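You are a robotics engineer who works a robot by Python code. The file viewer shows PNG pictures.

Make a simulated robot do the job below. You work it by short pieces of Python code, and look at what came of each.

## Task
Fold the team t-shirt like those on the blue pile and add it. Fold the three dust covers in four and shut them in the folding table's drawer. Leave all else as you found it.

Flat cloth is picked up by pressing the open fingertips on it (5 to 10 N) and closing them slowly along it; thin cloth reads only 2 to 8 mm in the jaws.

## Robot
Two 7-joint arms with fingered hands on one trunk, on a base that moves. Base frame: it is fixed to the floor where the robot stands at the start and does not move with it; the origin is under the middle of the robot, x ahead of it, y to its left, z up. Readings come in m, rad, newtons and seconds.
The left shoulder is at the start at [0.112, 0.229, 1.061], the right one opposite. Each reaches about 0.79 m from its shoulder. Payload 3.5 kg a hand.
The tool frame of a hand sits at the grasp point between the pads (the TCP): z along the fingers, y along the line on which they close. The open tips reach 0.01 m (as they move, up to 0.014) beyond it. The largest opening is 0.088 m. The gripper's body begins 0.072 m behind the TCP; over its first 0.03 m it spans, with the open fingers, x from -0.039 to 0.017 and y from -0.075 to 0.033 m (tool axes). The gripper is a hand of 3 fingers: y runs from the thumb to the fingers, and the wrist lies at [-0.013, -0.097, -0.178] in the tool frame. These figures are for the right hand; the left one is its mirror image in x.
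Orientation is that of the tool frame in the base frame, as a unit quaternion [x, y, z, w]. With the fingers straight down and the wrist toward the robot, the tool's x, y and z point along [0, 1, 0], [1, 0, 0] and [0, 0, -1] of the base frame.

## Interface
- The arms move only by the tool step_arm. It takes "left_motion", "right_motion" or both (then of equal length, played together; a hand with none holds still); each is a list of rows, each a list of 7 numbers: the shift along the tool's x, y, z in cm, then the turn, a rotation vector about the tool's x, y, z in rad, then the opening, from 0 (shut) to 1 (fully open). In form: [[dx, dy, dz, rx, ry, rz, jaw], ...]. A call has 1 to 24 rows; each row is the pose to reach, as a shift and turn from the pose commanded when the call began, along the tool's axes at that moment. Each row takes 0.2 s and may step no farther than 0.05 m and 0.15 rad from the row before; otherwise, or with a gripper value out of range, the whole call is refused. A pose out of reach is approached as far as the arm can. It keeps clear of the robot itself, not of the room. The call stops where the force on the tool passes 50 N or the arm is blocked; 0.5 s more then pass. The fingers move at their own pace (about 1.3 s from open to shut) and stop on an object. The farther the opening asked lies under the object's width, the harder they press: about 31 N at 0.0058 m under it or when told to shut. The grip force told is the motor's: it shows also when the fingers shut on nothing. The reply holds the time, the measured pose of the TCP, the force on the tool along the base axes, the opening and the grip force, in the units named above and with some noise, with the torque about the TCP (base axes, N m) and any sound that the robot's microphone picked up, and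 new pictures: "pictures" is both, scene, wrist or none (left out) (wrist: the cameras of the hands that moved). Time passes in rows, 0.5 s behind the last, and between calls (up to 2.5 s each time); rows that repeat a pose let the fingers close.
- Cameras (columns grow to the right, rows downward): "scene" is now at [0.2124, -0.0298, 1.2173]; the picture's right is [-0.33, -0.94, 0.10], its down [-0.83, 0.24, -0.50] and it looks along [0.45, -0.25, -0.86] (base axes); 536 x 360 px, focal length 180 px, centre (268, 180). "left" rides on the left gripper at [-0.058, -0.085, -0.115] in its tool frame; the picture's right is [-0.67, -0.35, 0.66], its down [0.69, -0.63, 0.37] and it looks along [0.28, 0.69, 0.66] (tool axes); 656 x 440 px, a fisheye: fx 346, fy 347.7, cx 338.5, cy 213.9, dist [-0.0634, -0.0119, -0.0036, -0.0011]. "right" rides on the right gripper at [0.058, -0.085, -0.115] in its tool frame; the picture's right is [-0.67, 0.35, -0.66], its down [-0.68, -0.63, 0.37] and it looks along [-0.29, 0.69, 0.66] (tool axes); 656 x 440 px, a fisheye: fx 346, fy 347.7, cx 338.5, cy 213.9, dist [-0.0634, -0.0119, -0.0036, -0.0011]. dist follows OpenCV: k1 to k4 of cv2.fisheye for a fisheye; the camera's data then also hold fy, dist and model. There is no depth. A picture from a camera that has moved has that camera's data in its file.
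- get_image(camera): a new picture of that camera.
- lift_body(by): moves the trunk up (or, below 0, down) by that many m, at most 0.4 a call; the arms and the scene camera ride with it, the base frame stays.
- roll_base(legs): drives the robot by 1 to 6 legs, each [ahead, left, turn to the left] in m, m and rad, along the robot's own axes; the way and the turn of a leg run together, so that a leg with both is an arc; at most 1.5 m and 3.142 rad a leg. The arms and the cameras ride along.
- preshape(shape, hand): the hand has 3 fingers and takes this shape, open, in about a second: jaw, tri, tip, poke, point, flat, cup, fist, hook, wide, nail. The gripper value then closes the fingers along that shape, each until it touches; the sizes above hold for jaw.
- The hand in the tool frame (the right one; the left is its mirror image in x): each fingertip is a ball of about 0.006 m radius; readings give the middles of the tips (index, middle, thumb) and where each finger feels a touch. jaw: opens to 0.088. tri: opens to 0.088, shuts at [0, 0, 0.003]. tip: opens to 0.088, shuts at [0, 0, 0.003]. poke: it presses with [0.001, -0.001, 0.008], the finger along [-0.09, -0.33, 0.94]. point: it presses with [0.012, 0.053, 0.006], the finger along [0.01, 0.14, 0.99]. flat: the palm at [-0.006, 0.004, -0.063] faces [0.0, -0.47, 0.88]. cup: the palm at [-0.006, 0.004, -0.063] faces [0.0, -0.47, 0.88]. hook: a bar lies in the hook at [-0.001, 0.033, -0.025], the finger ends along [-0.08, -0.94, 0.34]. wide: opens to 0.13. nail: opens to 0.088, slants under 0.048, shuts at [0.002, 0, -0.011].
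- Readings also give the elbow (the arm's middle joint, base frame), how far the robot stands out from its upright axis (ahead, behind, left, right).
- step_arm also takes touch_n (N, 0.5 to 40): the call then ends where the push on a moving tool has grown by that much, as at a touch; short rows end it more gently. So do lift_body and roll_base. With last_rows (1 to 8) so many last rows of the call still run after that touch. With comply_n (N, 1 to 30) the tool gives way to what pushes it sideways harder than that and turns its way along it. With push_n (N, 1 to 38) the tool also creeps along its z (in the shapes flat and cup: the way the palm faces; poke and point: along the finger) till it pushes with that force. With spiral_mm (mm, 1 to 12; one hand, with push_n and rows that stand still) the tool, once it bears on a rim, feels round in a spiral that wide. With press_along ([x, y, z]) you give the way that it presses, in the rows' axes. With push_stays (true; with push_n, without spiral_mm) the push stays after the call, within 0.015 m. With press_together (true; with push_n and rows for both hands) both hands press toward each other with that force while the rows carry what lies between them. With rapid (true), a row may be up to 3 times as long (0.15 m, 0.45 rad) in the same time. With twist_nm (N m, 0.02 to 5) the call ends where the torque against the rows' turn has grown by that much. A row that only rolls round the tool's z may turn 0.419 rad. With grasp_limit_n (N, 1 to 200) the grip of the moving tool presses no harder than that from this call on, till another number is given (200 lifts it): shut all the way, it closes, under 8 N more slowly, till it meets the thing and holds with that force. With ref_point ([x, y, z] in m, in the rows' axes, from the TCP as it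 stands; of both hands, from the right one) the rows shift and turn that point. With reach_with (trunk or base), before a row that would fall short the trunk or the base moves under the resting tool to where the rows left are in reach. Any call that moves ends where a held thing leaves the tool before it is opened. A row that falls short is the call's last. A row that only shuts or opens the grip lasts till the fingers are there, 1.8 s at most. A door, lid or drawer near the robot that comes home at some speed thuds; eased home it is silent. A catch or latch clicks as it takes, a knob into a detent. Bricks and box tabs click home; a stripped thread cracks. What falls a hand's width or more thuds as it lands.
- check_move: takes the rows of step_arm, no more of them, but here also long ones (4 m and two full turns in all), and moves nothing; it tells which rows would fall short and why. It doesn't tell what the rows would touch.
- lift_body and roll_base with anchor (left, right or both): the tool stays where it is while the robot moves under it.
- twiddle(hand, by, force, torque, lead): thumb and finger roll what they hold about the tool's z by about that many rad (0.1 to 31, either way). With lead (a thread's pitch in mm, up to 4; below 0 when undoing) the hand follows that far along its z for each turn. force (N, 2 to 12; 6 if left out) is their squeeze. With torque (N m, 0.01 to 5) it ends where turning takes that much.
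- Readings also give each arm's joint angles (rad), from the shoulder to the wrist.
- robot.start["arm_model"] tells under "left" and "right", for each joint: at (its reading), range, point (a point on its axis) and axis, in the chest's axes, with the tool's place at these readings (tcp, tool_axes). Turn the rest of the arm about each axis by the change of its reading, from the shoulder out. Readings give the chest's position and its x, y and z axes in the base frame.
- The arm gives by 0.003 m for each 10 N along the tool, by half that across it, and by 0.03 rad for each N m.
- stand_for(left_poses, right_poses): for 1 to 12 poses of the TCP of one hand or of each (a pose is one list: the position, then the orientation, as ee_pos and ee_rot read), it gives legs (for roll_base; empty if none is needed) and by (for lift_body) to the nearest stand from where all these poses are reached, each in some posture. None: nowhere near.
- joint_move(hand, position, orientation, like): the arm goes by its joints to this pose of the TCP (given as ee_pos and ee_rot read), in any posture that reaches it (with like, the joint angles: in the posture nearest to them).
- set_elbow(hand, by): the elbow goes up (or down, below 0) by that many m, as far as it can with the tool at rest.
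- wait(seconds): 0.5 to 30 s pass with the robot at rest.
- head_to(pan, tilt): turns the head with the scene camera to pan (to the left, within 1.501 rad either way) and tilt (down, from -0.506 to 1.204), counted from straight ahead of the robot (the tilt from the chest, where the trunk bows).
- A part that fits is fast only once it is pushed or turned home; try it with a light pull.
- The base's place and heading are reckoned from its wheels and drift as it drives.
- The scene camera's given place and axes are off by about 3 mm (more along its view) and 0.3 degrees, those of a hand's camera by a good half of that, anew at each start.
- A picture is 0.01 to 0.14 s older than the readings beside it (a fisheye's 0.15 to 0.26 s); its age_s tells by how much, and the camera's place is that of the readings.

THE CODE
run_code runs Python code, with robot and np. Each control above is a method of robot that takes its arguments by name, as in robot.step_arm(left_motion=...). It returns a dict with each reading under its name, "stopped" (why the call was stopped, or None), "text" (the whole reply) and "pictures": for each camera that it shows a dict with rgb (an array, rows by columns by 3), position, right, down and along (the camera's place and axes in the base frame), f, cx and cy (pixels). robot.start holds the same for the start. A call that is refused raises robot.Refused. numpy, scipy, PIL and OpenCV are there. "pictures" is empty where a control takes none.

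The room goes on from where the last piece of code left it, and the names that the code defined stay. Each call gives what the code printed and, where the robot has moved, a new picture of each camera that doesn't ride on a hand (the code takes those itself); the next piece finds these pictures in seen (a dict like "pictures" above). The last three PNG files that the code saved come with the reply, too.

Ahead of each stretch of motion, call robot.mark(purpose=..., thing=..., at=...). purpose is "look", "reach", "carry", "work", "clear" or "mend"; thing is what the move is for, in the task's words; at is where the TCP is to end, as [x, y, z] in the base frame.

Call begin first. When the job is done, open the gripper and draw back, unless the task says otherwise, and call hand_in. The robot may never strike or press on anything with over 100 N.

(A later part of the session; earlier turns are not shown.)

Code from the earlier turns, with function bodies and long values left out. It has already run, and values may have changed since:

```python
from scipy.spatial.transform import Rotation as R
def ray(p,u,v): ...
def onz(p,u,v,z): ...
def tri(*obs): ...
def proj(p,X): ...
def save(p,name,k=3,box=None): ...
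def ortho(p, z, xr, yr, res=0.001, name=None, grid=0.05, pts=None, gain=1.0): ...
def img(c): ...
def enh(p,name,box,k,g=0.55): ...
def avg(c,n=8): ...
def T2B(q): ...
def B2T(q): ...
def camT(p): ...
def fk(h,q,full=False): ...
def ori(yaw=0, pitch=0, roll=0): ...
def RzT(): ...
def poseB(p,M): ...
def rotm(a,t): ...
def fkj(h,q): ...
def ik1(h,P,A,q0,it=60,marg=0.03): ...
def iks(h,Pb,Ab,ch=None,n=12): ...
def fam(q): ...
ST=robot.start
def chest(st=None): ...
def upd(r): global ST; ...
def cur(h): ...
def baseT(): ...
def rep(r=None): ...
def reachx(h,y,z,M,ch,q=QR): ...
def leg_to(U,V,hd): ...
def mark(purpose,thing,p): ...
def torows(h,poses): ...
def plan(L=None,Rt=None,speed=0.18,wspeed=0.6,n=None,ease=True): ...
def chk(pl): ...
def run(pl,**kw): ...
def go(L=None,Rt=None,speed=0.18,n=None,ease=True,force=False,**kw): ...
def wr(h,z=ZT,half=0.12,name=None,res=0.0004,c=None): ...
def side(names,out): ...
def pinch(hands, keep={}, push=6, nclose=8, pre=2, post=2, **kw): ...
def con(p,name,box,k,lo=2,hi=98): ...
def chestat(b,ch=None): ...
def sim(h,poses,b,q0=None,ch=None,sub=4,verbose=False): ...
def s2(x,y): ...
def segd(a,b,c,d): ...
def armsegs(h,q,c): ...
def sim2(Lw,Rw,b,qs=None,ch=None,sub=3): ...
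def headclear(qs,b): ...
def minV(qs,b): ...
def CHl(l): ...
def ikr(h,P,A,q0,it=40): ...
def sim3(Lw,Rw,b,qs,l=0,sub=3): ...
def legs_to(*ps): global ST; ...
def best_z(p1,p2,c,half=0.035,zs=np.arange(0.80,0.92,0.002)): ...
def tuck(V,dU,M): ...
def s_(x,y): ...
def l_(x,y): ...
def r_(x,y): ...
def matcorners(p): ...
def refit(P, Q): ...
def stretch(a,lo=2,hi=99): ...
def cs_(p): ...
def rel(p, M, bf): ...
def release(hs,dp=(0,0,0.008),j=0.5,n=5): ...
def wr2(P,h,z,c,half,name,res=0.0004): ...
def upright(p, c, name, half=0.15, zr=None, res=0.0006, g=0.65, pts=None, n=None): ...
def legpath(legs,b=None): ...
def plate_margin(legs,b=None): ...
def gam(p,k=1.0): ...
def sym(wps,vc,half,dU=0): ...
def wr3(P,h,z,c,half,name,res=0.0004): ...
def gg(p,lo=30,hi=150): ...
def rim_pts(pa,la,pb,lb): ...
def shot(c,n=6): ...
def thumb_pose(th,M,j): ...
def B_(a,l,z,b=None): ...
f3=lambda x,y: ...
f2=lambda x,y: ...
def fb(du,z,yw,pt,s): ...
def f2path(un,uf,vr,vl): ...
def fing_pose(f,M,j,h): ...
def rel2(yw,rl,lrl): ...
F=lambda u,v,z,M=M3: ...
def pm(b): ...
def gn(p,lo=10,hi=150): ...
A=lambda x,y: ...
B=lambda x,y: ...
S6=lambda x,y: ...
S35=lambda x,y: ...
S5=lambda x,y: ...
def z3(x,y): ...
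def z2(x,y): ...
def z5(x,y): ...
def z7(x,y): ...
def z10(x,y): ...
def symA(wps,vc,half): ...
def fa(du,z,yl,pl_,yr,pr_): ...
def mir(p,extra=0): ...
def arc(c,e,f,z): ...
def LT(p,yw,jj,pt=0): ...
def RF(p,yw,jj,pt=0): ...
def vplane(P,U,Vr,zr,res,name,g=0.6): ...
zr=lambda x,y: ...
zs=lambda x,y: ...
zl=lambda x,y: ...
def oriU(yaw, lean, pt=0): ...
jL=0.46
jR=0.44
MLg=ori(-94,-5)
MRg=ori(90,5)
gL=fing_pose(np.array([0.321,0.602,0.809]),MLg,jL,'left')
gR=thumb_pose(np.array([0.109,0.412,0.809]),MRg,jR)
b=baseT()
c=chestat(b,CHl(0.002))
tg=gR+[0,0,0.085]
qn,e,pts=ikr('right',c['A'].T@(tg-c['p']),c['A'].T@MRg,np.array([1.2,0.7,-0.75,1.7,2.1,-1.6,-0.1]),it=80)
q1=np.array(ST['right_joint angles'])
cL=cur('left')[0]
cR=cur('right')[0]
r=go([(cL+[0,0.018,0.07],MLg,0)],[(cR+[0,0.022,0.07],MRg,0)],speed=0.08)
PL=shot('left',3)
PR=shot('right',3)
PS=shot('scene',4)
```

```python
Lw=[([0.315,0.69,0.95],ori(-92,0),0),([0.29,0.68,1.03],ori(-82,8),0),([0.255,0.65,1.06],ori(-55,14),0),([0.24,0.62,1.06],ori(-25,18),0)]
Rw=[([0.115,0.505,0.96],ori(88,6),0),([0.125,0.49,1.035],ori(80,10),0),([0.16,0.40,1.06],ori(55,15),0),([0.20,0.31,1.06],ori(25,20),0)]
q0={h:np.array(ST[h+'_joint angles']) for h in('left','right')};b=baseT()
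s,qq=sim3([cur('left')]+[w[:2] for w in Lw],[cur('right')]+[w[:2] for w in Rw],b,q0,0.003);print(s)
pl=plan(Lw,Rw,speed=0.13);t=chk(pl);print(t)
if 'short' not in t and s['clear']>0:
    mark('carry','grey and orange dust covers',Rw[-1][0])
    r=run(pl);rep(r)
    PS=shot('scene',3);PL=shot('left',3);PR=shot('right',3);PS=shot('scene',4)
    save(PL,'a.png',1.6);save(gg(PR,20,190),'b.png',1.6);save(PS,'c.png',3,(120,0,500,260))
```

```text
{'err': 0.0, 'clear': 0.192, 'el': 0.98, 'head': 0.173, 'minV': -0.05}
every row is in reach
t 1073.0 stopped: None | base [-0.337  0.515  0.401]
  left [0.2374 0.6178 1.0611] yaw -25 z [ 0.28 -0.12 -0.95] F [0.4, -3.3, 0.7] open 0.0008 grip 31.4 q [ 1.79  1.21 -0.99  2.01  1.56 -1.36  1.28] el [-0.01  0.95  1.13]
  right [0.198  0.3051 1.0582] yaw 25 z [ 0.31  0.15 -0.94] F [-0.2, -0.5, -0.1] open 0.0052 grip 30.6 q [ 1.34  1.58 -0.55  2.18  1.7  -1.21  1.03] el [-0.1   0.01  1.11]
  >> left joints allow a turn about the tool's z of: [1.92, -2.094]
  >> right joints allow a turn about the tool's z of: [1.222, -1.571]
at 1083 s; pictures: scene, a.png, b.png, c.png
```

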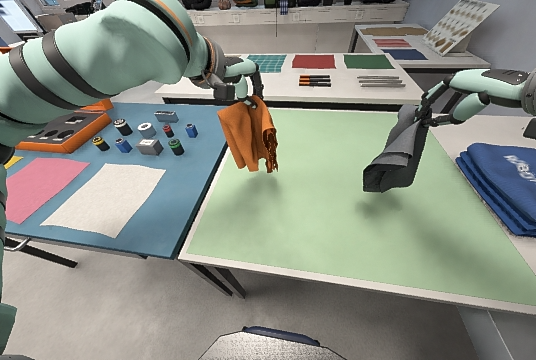

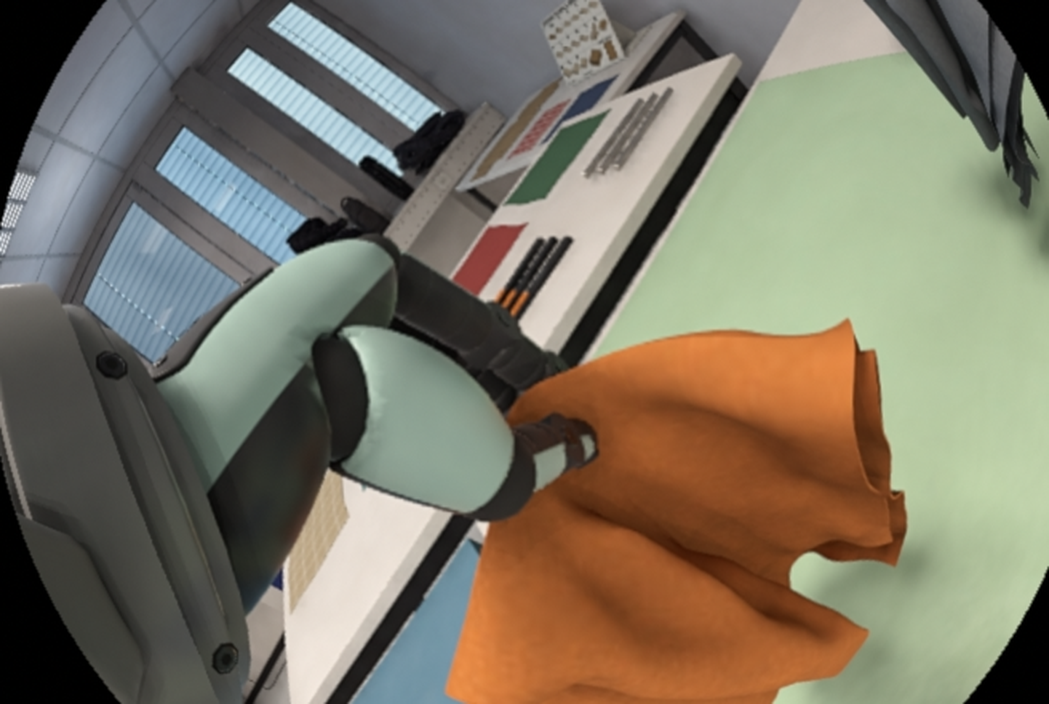

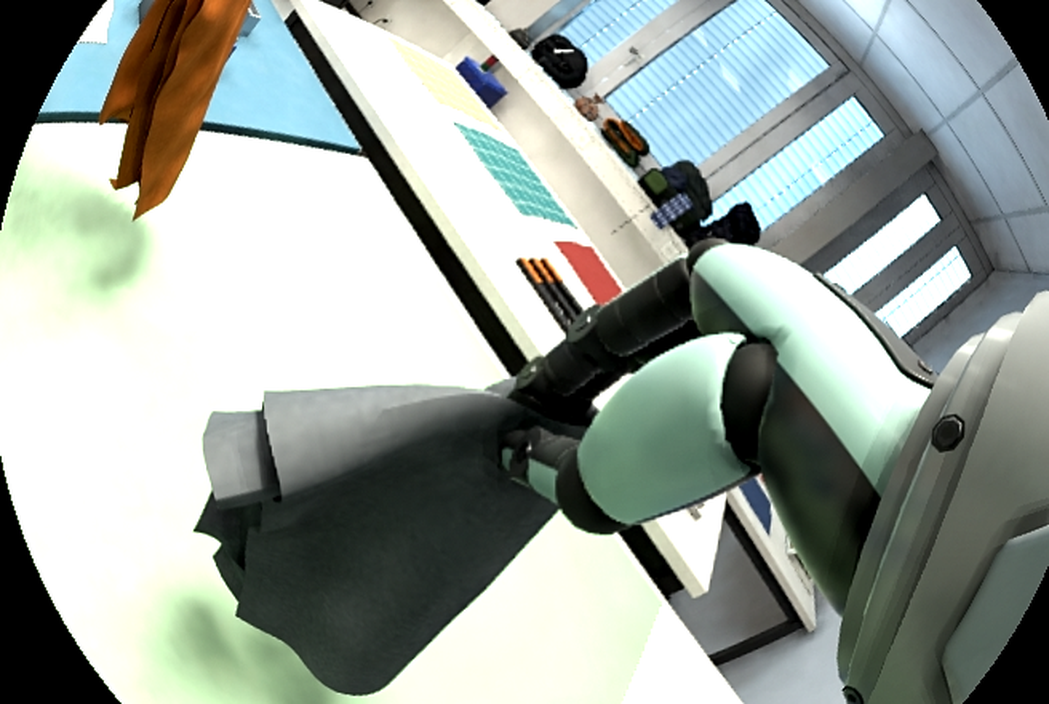

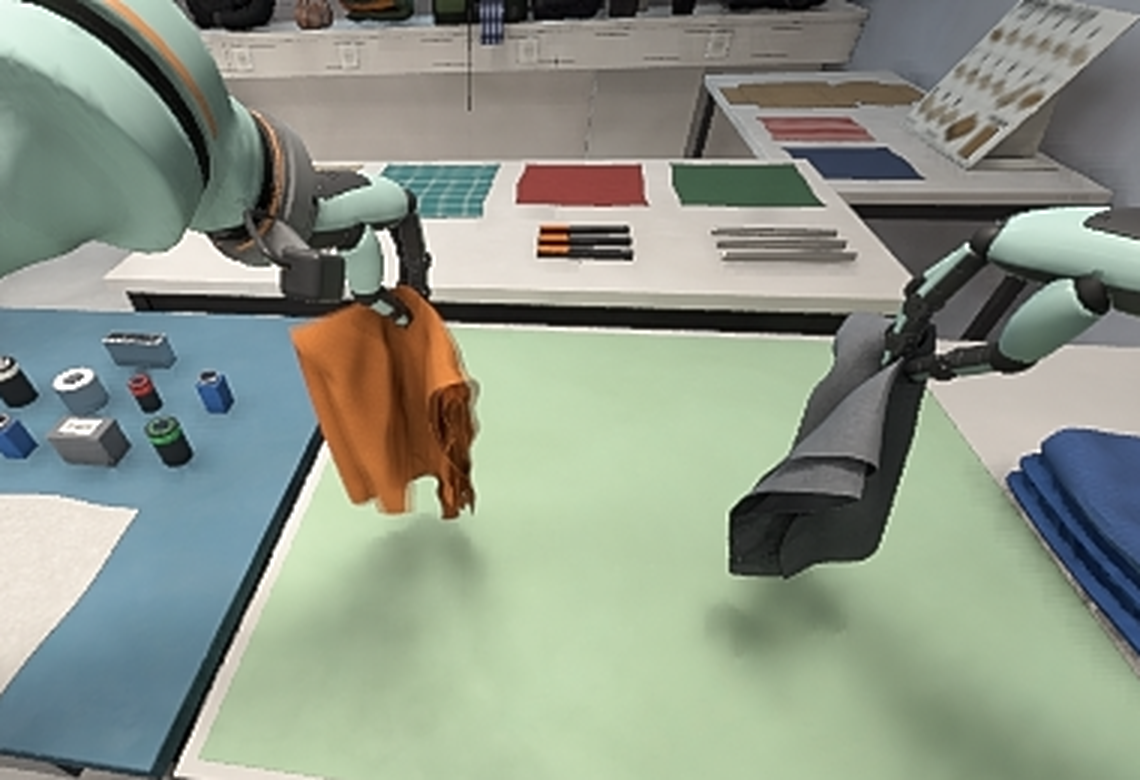

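```python
r=upd(robot.wait(seconds=0.5));rep(r);print(ST['left_fingertips'],ST['right_fingertips'])
PS=shot('scene',5);PL=shot('left',3);PR=shot('right',3)
save(PS,'a.png',9,(205,85,295,185));save(gg(PS,10,160),'b.png',9,(350,95,445,200));save(PL,'c.png',1.6)
```

```text
t 1086.7 stopped: None | base [-0.337  0.515  0.401]
  left [0.2375 0.618  1.0611] yaw -25 z [ 0.28 -0.12 -0.95] F [-0.5, 0.0, -1.1] open 0.0009 grip 30.4 q [ 1.79  1.21 -0.99  2.01  1.56 -1.35  1.28] el [-0.01  0.95  1.13]
  right [0.1979 0.3055 1.0584] yaw 25 z [ 0.31  0.15 -0.94] F [0.1, -0.1, -0.8] open 0.0052 grip 30.4 q [ 1.34  1.58 -0.55  2.19  1.7  -1.21  1.03] el [-0.1   0.01  1.11]
[[-0.0063, 0.0081, 0.0039], [0.0069, 0.0053, 0.0027], [-0.0025, -0.0012, -0.0003]] [[0.0048, 0.0072, 0.003], [-0.0049, 0.0112, 0.004], [-0.0005, -0.0022, -0.0008]]
at 1095 s; pictures: scene, a.png, b.png, c.png
```

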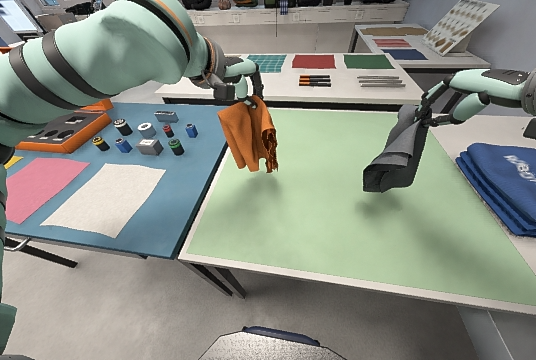

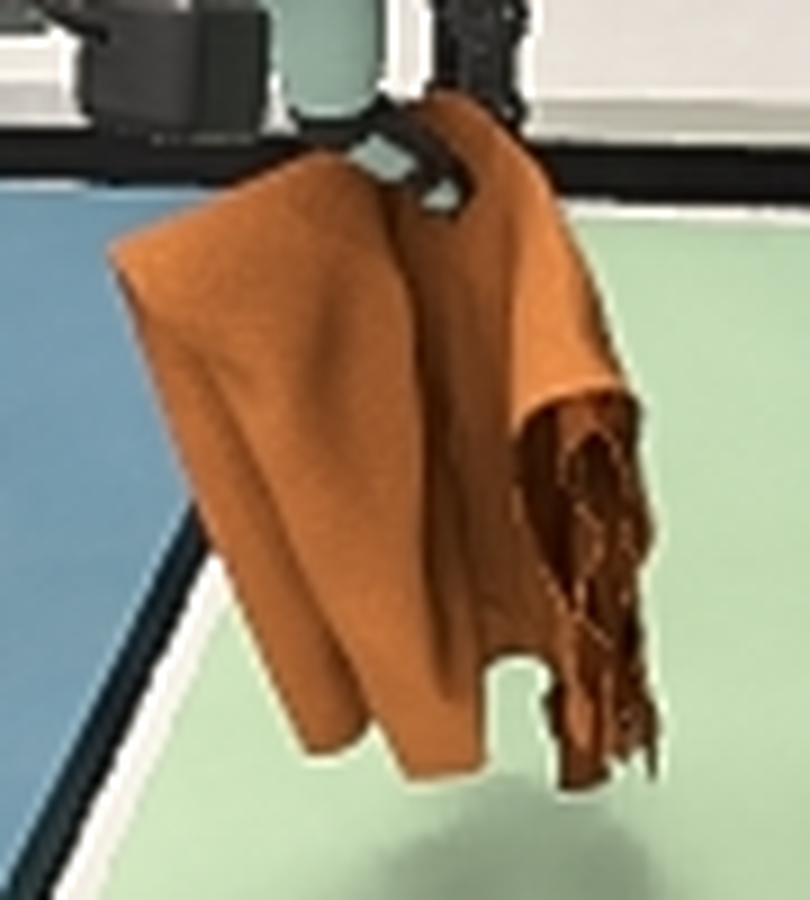

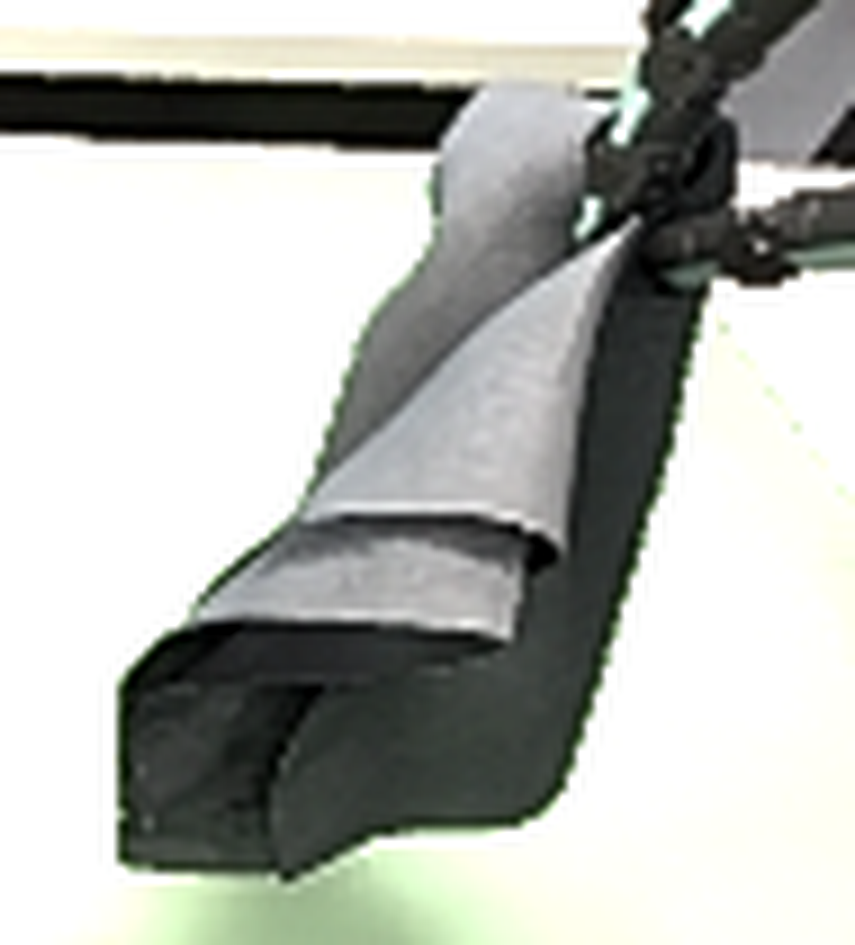

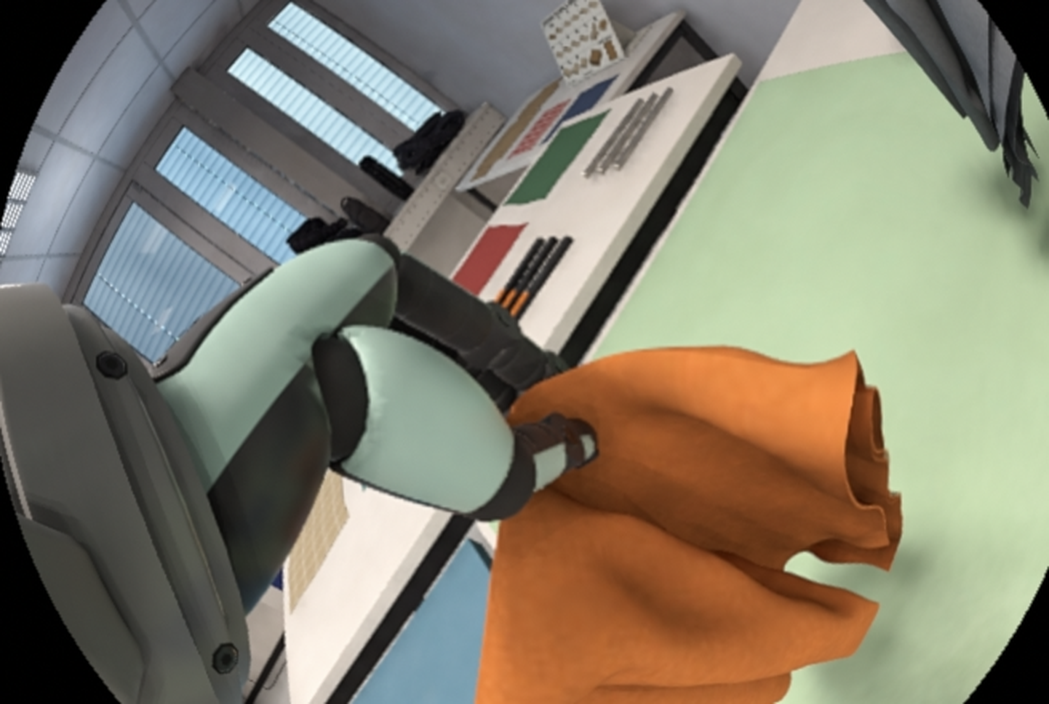

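```python
legs=legs_to((-0.50,0.48,0),(-0.70,0.30,0),(-0.745,-0.01,0));print(legs)
mark('carry','grey and orange dust covers',[-0.21,-0.22,1.06])
r=upd(robot.roll_base(legs=legs));rep(r)
r=upd(robot.head_to(pan=-0.35,tilt=0.75))
PS=shot('scene',4);PL=shot('left',2);PR=shot('right',2)
save(PS,'a.png',2.2);ortho(PS,0.768,(-0.45,0.05),(-0.72,0.2),res=0.0008,name='b.png',gain=1.5);save(gg(PR,10,170),'c.png',1.6)
```

```text
[[-0.16328806276377789, -0.0341399151277586, -0.006995903877997978], [-0.19999999999999996, -0.18, 0.0], [-0.04500000000000015, -0.30999999999999994, 0.0]]
t 1100.7 stopped: None | base [-0.729 -0.009  0.515]
  left [-0.1564  0.0967  1.0616] yaw -25 z [ 0.28 -0.13 -0.95] F [-0.5, -0.2, 0.1] open 0.0009 grip 31.1 q [ 1.79  1.21 -0.99  2.01  1.57 -1.35  1.27] el [-0.4   0.43  1.13]
  right [-0.1972 -0.215   1.0602] yaw 25 z [ 0.31  0.15 -0.94] F [0.3, -0.3, -1.4] open 0.0029 grip 30.6 q [ 1.34  1.58 -0.55  2.19  1.7  -1.21  1.03] el [-0.49 -0.51  1.11]
at 1109 s; pictures: scene, a.png, b.png, c.png
```

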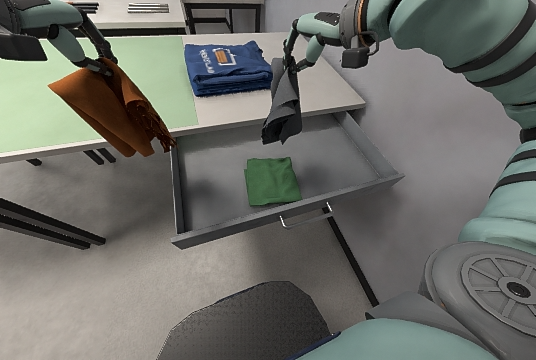

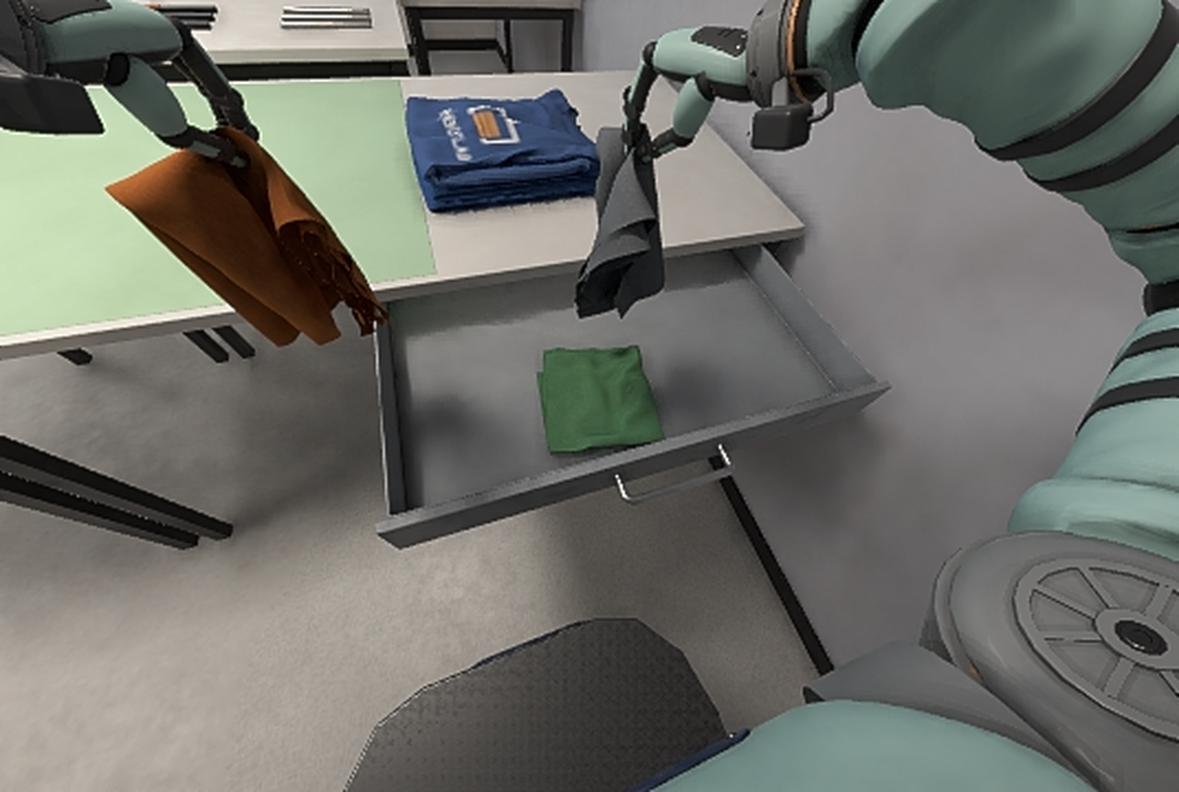

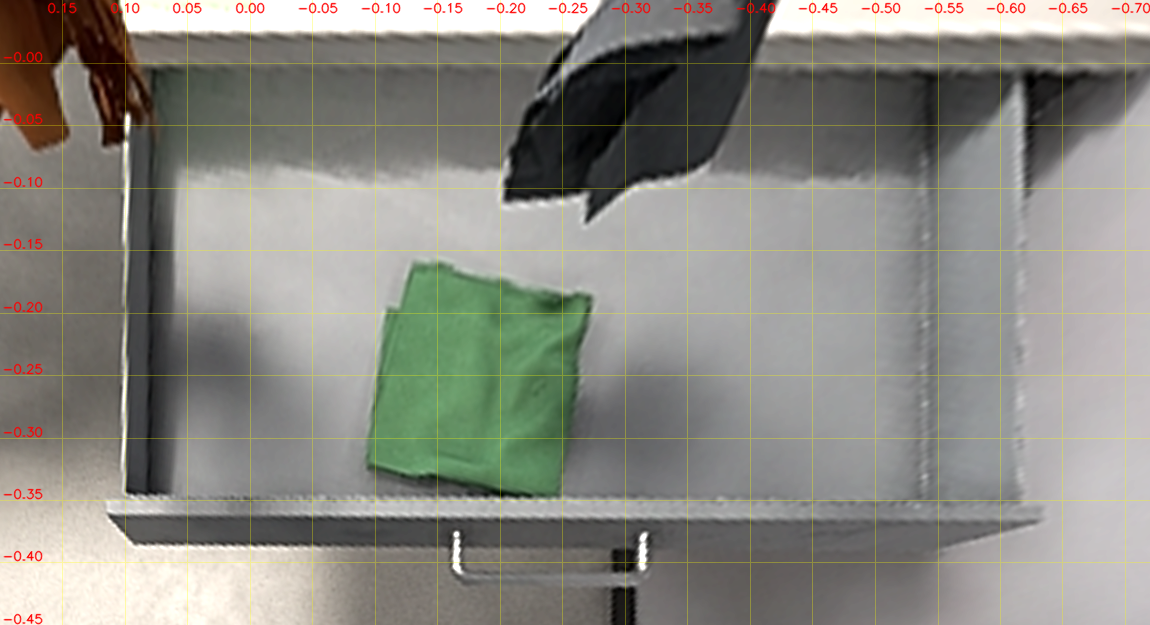

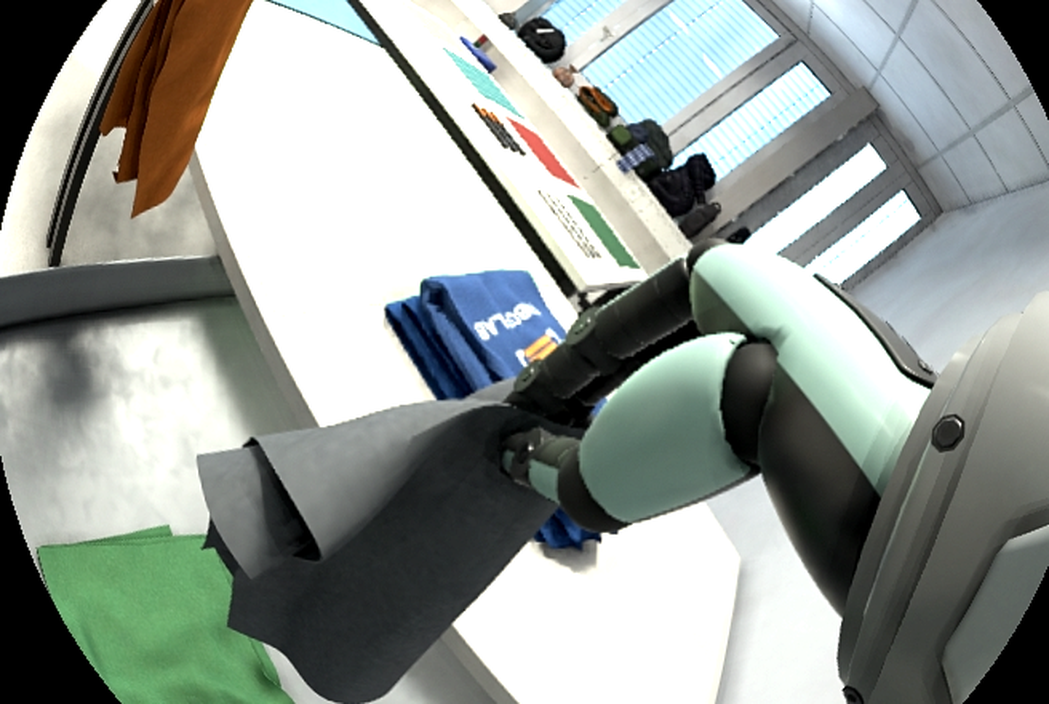

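```python
s_=lambda x,y:(x/2.2,y/2.2);w_=lambda x,y:(x/1.6,y/1.6)
pR=cur('right')[0];pL=cur('left')[0]
for nm,a,b_ in [('outer loop R',(655,228),(320,560)),('inner loop R',(648,256),(250,578)),('inner loop L',(582,283),(198,455)),('corner L',(578,318),(205,548)),('corner R',(622,318),(230,626)),('far bottom',(660,290),(350,702))]:
    X,e=tri((PS,*s_(*a)),(PR,*w_(*b_)));print(nm,np.round(X-pR,3),e)
print('far top',[np.round(onz(PS,*s_(605,130),z)-pR,3) for z in (1.03,1.045,1.06)])
save(gg(PS,5,150),'a.png',9,(245,45,320,155));save(PS,'b.png',7,(40,45,185,165));save(PL,'c.png',1.6)
```

```text
outer loop R [-0.052  0.002 -0.039] [0.0003, 0.0003]
inner loop R [-0.061  0.008 -0.061] [0.0, 0.0]
inner loop L [-0.031  0.06  -0.109] [0.001, 0.001]
corner L [ 0.     0.043 -0.203] [0.005, 0.005]
corner R [-0.025 -0.002 -0.184] [0.0008, 0.0008]
far bottom [ 0.005 -0.068 -0.18 ] [0.0012, 0.0012]
far top [array([ 0.109, -0.007, -0.031]), array([ 0.077,  0.006, -0.016]), array([ 0.045,  0.02 , -0.001])]
at 1109 s; pictures: a.png, b.png, c.png
```

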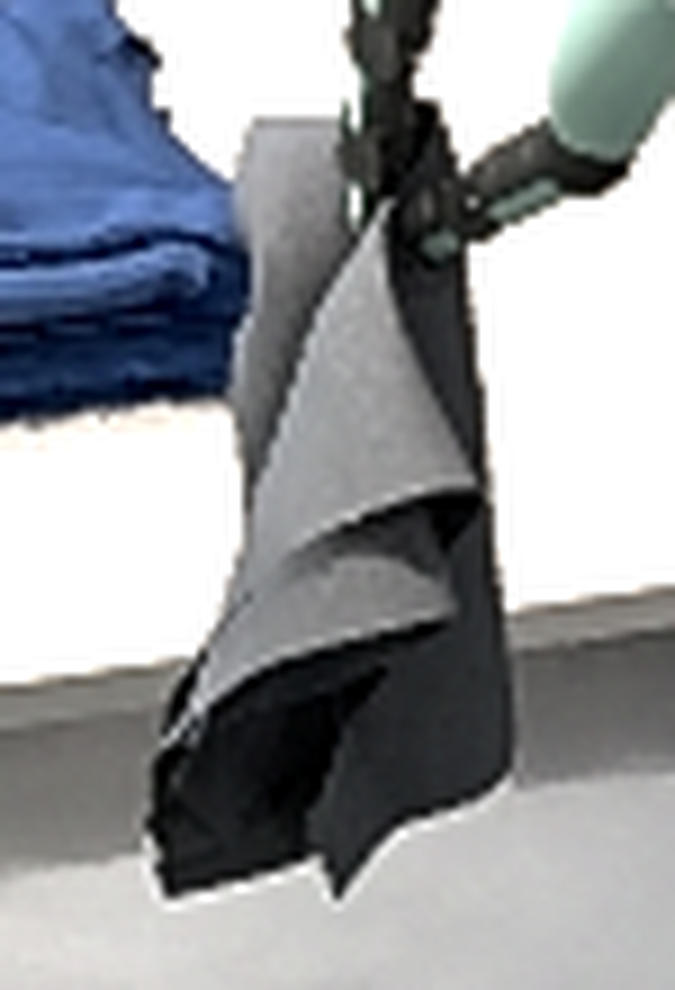

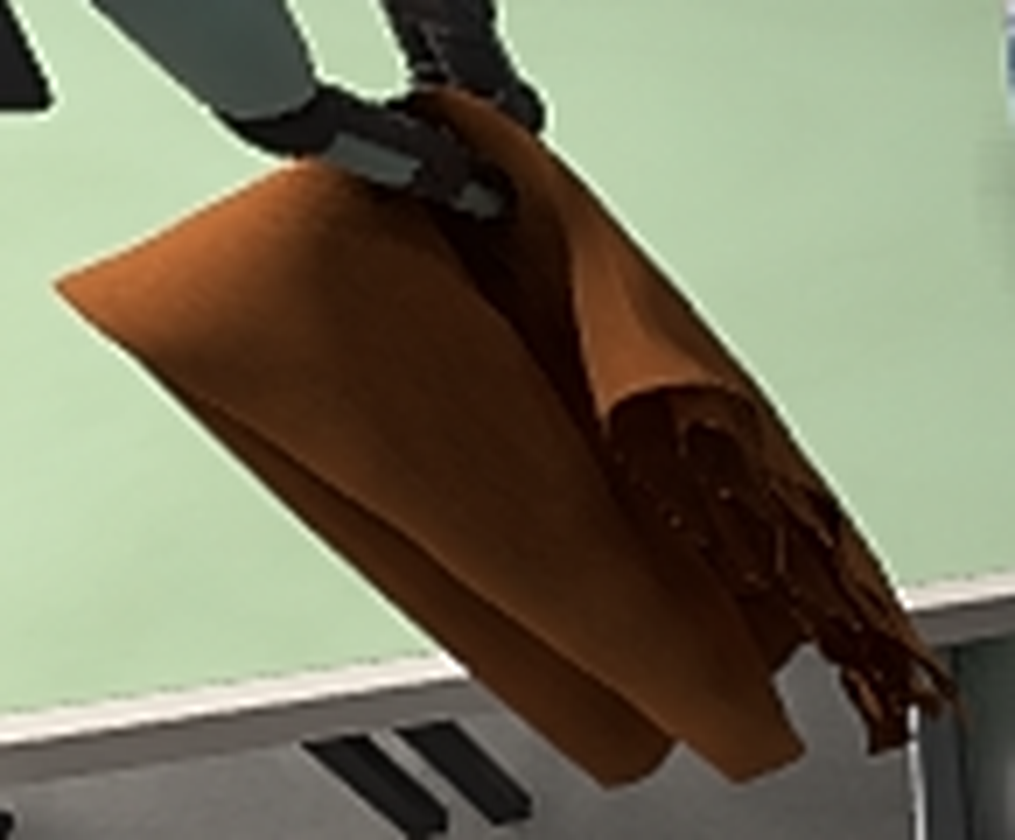

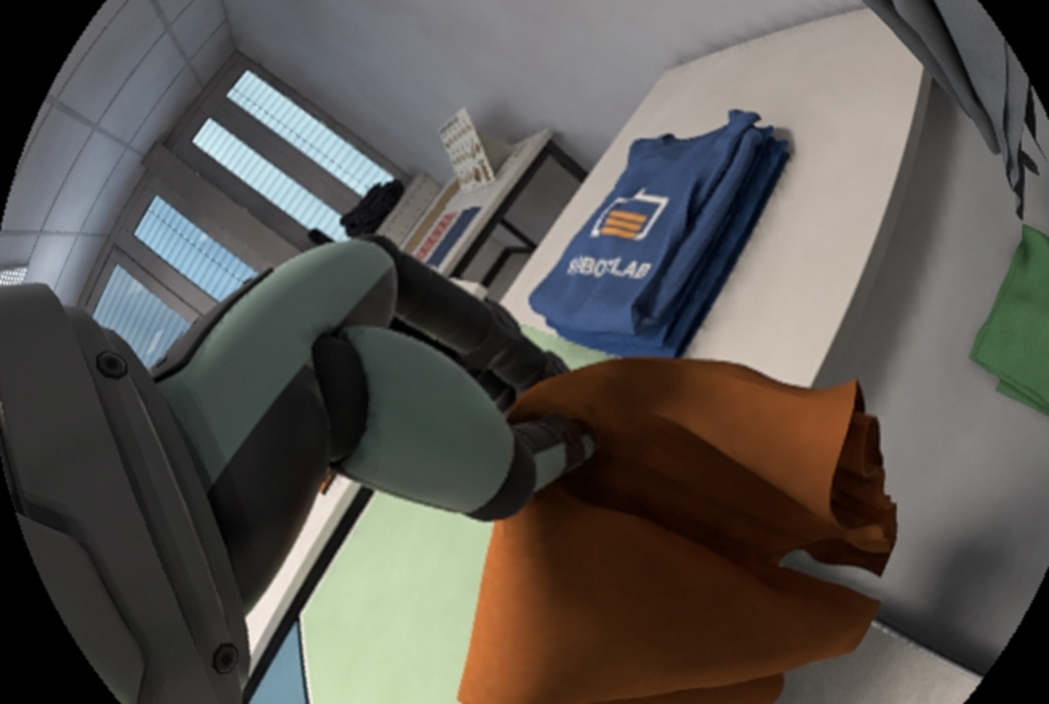

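```python
b=baseT();q0={h:np.array(ST[h+'_joint angles']) for h in('left','right')}
Rw1=[([-0.15,-0.32,1.04],oriU(-5,5,15),0),([-0.10,-0.40,0.98],oriU(-36,10,12),0),([-0.065,-0.415,0.912],oriU(-46,14,12),0)]
Rw2=[([-0.105,-0.428,0.886],oriU(-46,13,11),0),([-0.16,-0.445,0.865],oriU(-46,12,9),0),([-0.225,-0.465,0.825],oriU(-46,10,7),0),([-0.27,-0.478,0.775],oriU(-46,8,4),0),([-0.29,-0.484,0.732],oriU(-46,6,2),0)]
for k in (3,5,8):
    W=(Rw1+Rw2)[:k];s,qq=sim3([cur('left')]*(k+1),[cur('right')]+[w[:2] for w in W],b,q0,0.003);print(k,s,np.round(qq['right'],2))
print(robot.check_move(right_motion=torows('right',[(np.array(w[0],float),w[1],w[2]) for w in Rw1+Rw2]))['text'])
```

```text
3 {'err': 0.0, 'clear': 0.255, 'el': 1.03, 'head': 0.209, 'minV': -0.58} [ 1.29  1.34 -0.93  1.74  1.04 -1.69  2.18]
5 {'err': 0.0, 'clear': 0.255, 'el': 1.03, 'head': 0.209, 'minV': -0.59} [ 1.02  1.62 -0.88  2.05  1.06 -1.58  2.31]
8 {'err': 0.0, 'clear': 0.255, 'el': 1.03, 'head': 0.209, 'minV': -0.6} [ 0.62  1.81 -1.01  2.19  0.75 -1.19  2.46]
every row is in reach
right fingertips at the last pose, as now bent (base frame): [[0.1, -0.473, 0.73], [0.093, -0.482, 0.727], [0.089, -0.469, 0.731]]
at 1113 s; pictures: scene
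```

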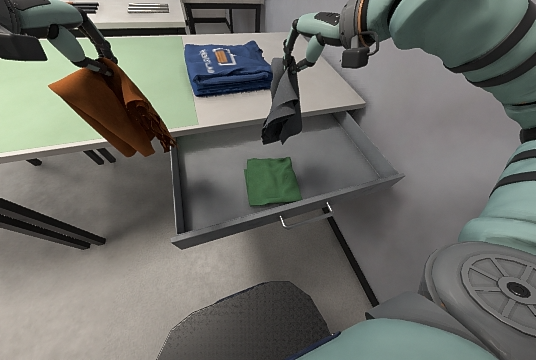

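```python
mark('carry','grey dust cover',Rw2[-1][0])
r=go(None,Rw1,speed=0.15);rep(r)
PS=shot('scene',2);PR=shot('right',1);PL=shot('left',1)
save(gg(PS,5,150),'a.png',7,(270,60,400,190));save(gg(PR,10,170),'b.png',1.6)
```

```text
t 1117.4 stopped: None | base [-0.729 -0.009  0.515]
  left [-0.1563  0.0974  1.0616] yaw -25 z [ 0.28 -0.13 -0.95] F [0.0, -0.1, -1.0] open 0.0009 grip 30.8 q [ 1.79  1.22 -0.99  2.01  1.57 -1.35  1.28] el [-0.4   0.43  1.13]
  right [-0.0679 -0.4143  0.9087] yaw -49 z [ 0.38 -0.15 -0.91] F [0.5, -0.7, 0.4] open 0.0026 grip 31.0 q [ 1.18  1.31 -0.83  1.74  1.   -1.71  2.16] el [-0.45 -0.49  1.03]
  >> right joints allow a turn about the tool's z of: [0.698, -1.047]
at 1121 s; pictures: scene, a.png, b.png
```

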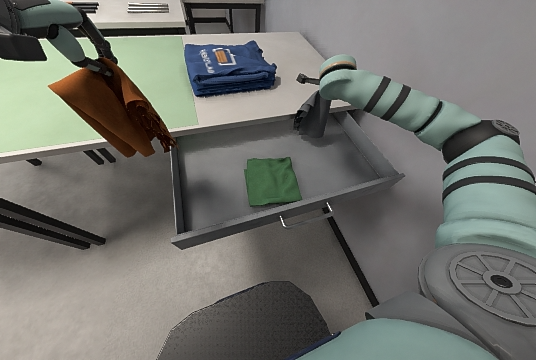

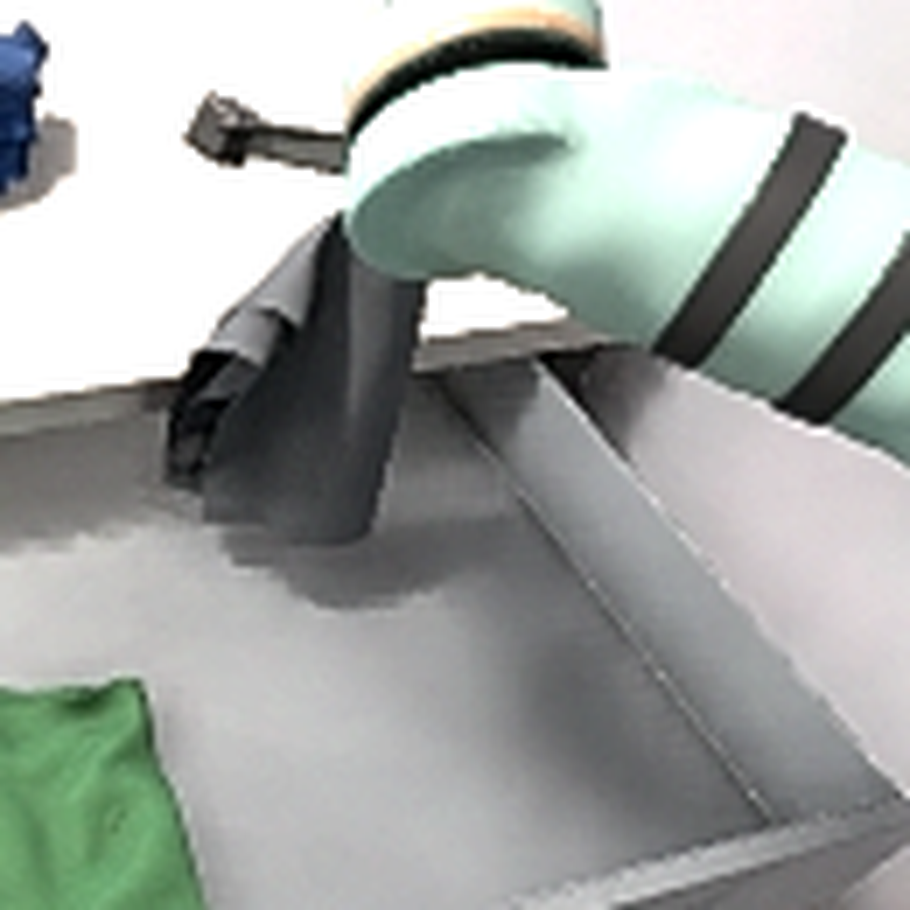

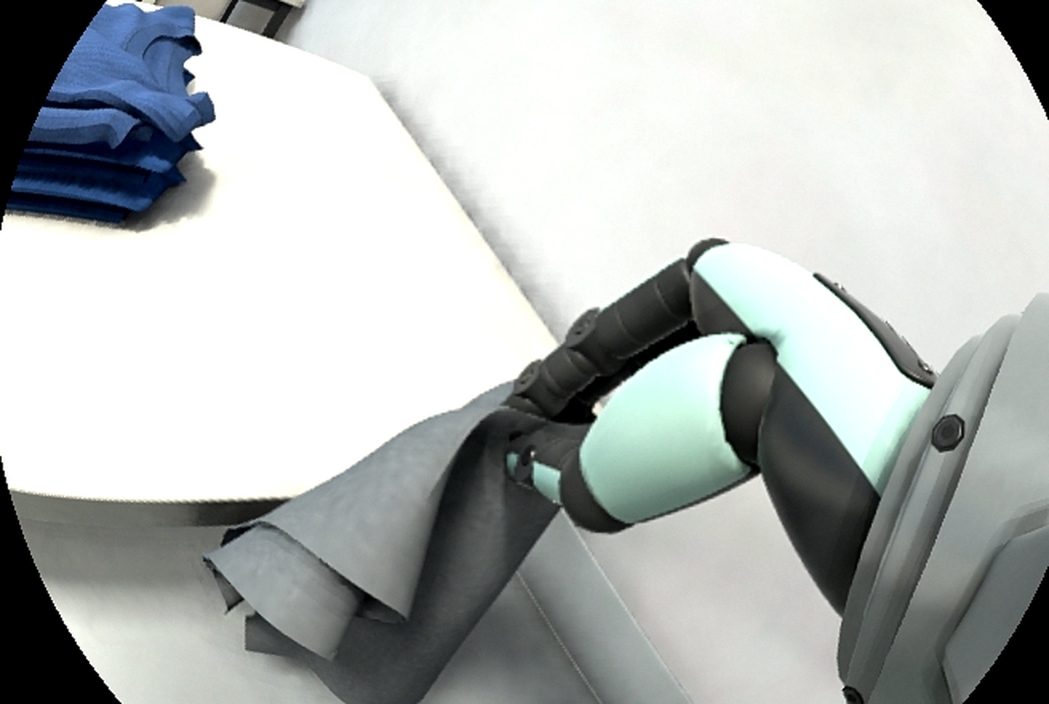

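```python
r=go(None,Rw2,speed=0.11);rep(r)
PS=shot('scene',3);PR=shot('right',2);PL=shot('left',2)
ortho(gg(PS,5,150),0.708,(-0.36,0.0),(-0.65,-0.15),res=0.0006,name='a.png');save(gg(PR,10,170),'b.png',1.6);save(gg(PL,10,170),'c.png',1.6)
```

```text
t 1128.0 stopped: None | base [-0.729 -0.009  0.515]
  left [-0.1563  0.0971  1.0614] yaw -25 z [ 0.28 -0.13 -0.95] F [-0.4, -0.5, -0.3] open 0.0009 grip 30.7 q [ 1.79  1.21 -0.99  2.    1.57 -1.35  1.27] el [-0.4   0.43  1.13]
  right [-0.2885 -0.4848  0.7323] yaw -46 z [ 0.12 -0.03 -0.99] F [0.1, -0.3, 0.7] open 0.0026 grip 31.1 q [ 0.57  1.78 -0.97  2.15  0.74 -1.19  2.43] el [-0.57 -0.54  1.08]
  >> right joints allow a turn about the tool's z of: [0.698, -0.873]
at 1134 s; pictures: scene, a.png, b.png, c.png
```

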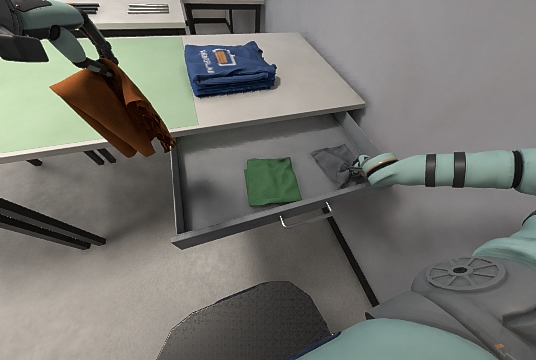

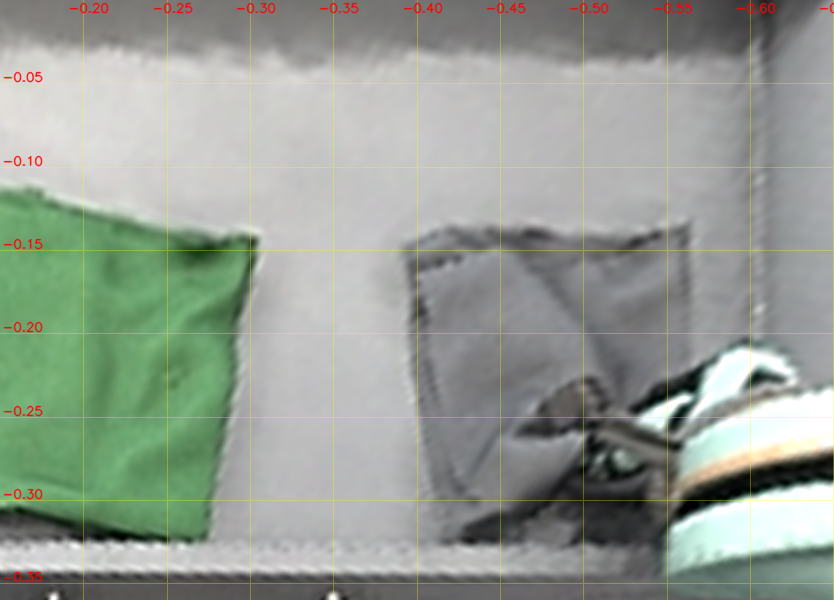

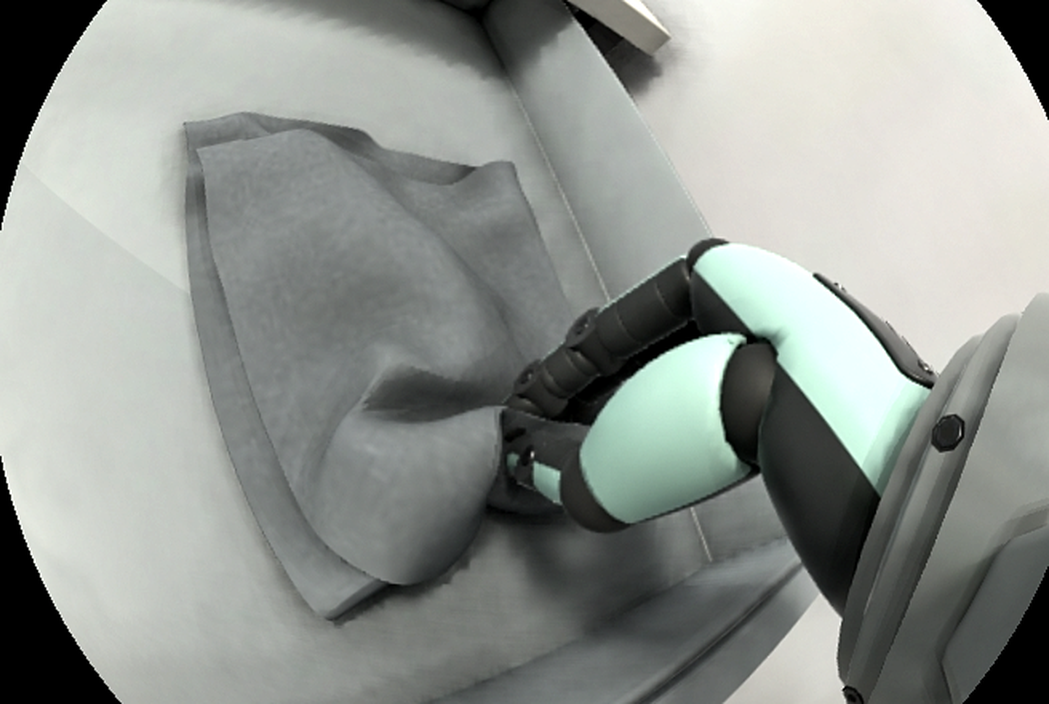

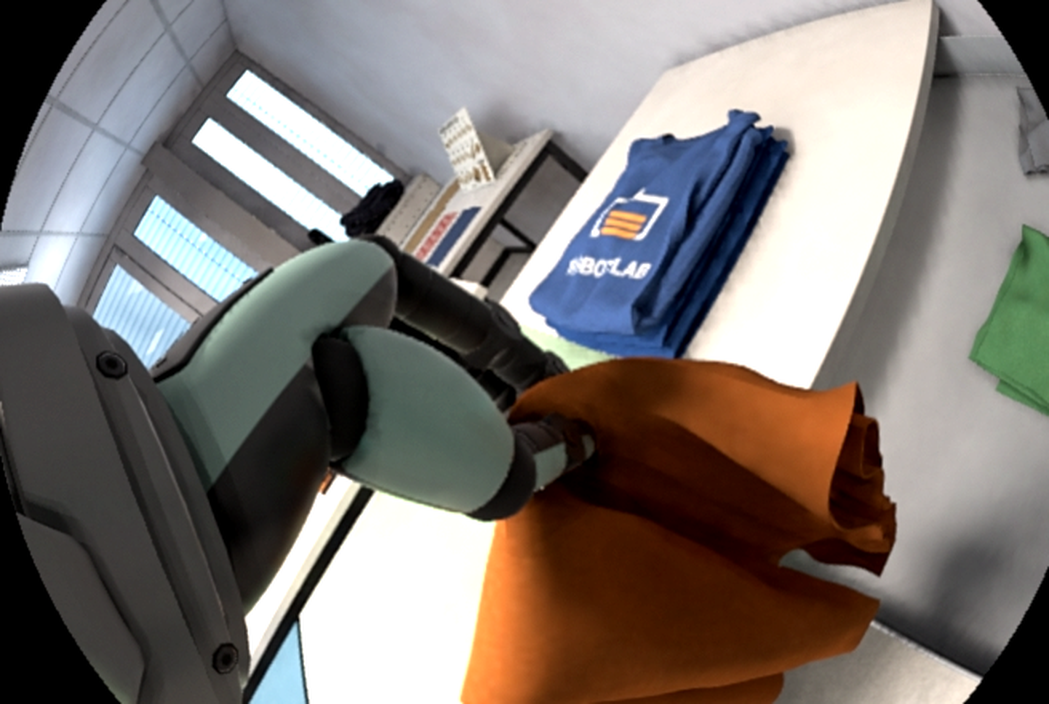

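```python
pR,MR=cur('right')
mark('clear','grey dust cover',[-0.24,-0.44,0.87])
r=run({'right':[(pR+np.array([0.0012,0,0.0008])*i,MR,jj) for i,jj in enumerate([0.2,0.4,0.55,0.65,0.65,0.65])]});print(ST['right_fingertips'],ST['right_force'])
r=go(None,[(pR+[0.01,0.003,0.055],oriU(-42,5,3),0.65),([-0.24,-0.45,0.87],oriU(-20,4,8),0.65)],speed=0.13);rep(r)
PS=shot('scene',4);PR=shot('right',3)
ortho(gg(PS,5,150),0.708,(-0.36,0.0),(-0.65,-0.15),res=0.0006,name='a.png');save(gg(PR,10,170),'b.png',1.6)
ortho(gg(PR,20,150),0.708,(-0.36,-0.08),(-0.62,-0.34),res=0.00032,name='c.png',grid=0.02);
```

```text
[[0.0048, 0.0344, 0.0041], [-0.009, 0.0339, 0.0028], [0.0003, -0.0346, 0.0029]] [0.1, -0.3, -0.4]
t 1139.3 stopped: None | base [-0.729 -0.009  0.515]
  left [-0.1561  0.0971  1.0612] yaw -25 z [ 0.28 -0.13 -0.95] F [-0.4, 0.7, 0.5] open 0.0009 grip 31.2 q [ 1.79  1.21 -0.99  2.    1.57 -1.35  1.27] el [-0.4   0.43  1.13]
  right [-0.2393 -0.4499  0.8728] yaw -20 z [ 0.2  -0.05 -0.98] F [-0.1, 0.4, -0.2] open 0.0584 grip 0.0 q [ 0.69  2.08 -0.8   2.23  0.89 -0.8   1.85] el [-0.6  -0.52  1.17]
  >> right joints allow a turn about the tool's z of: [1.047, -0.524]
at 1145 s; pictures: scene, a.png, b.png, c.png
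```

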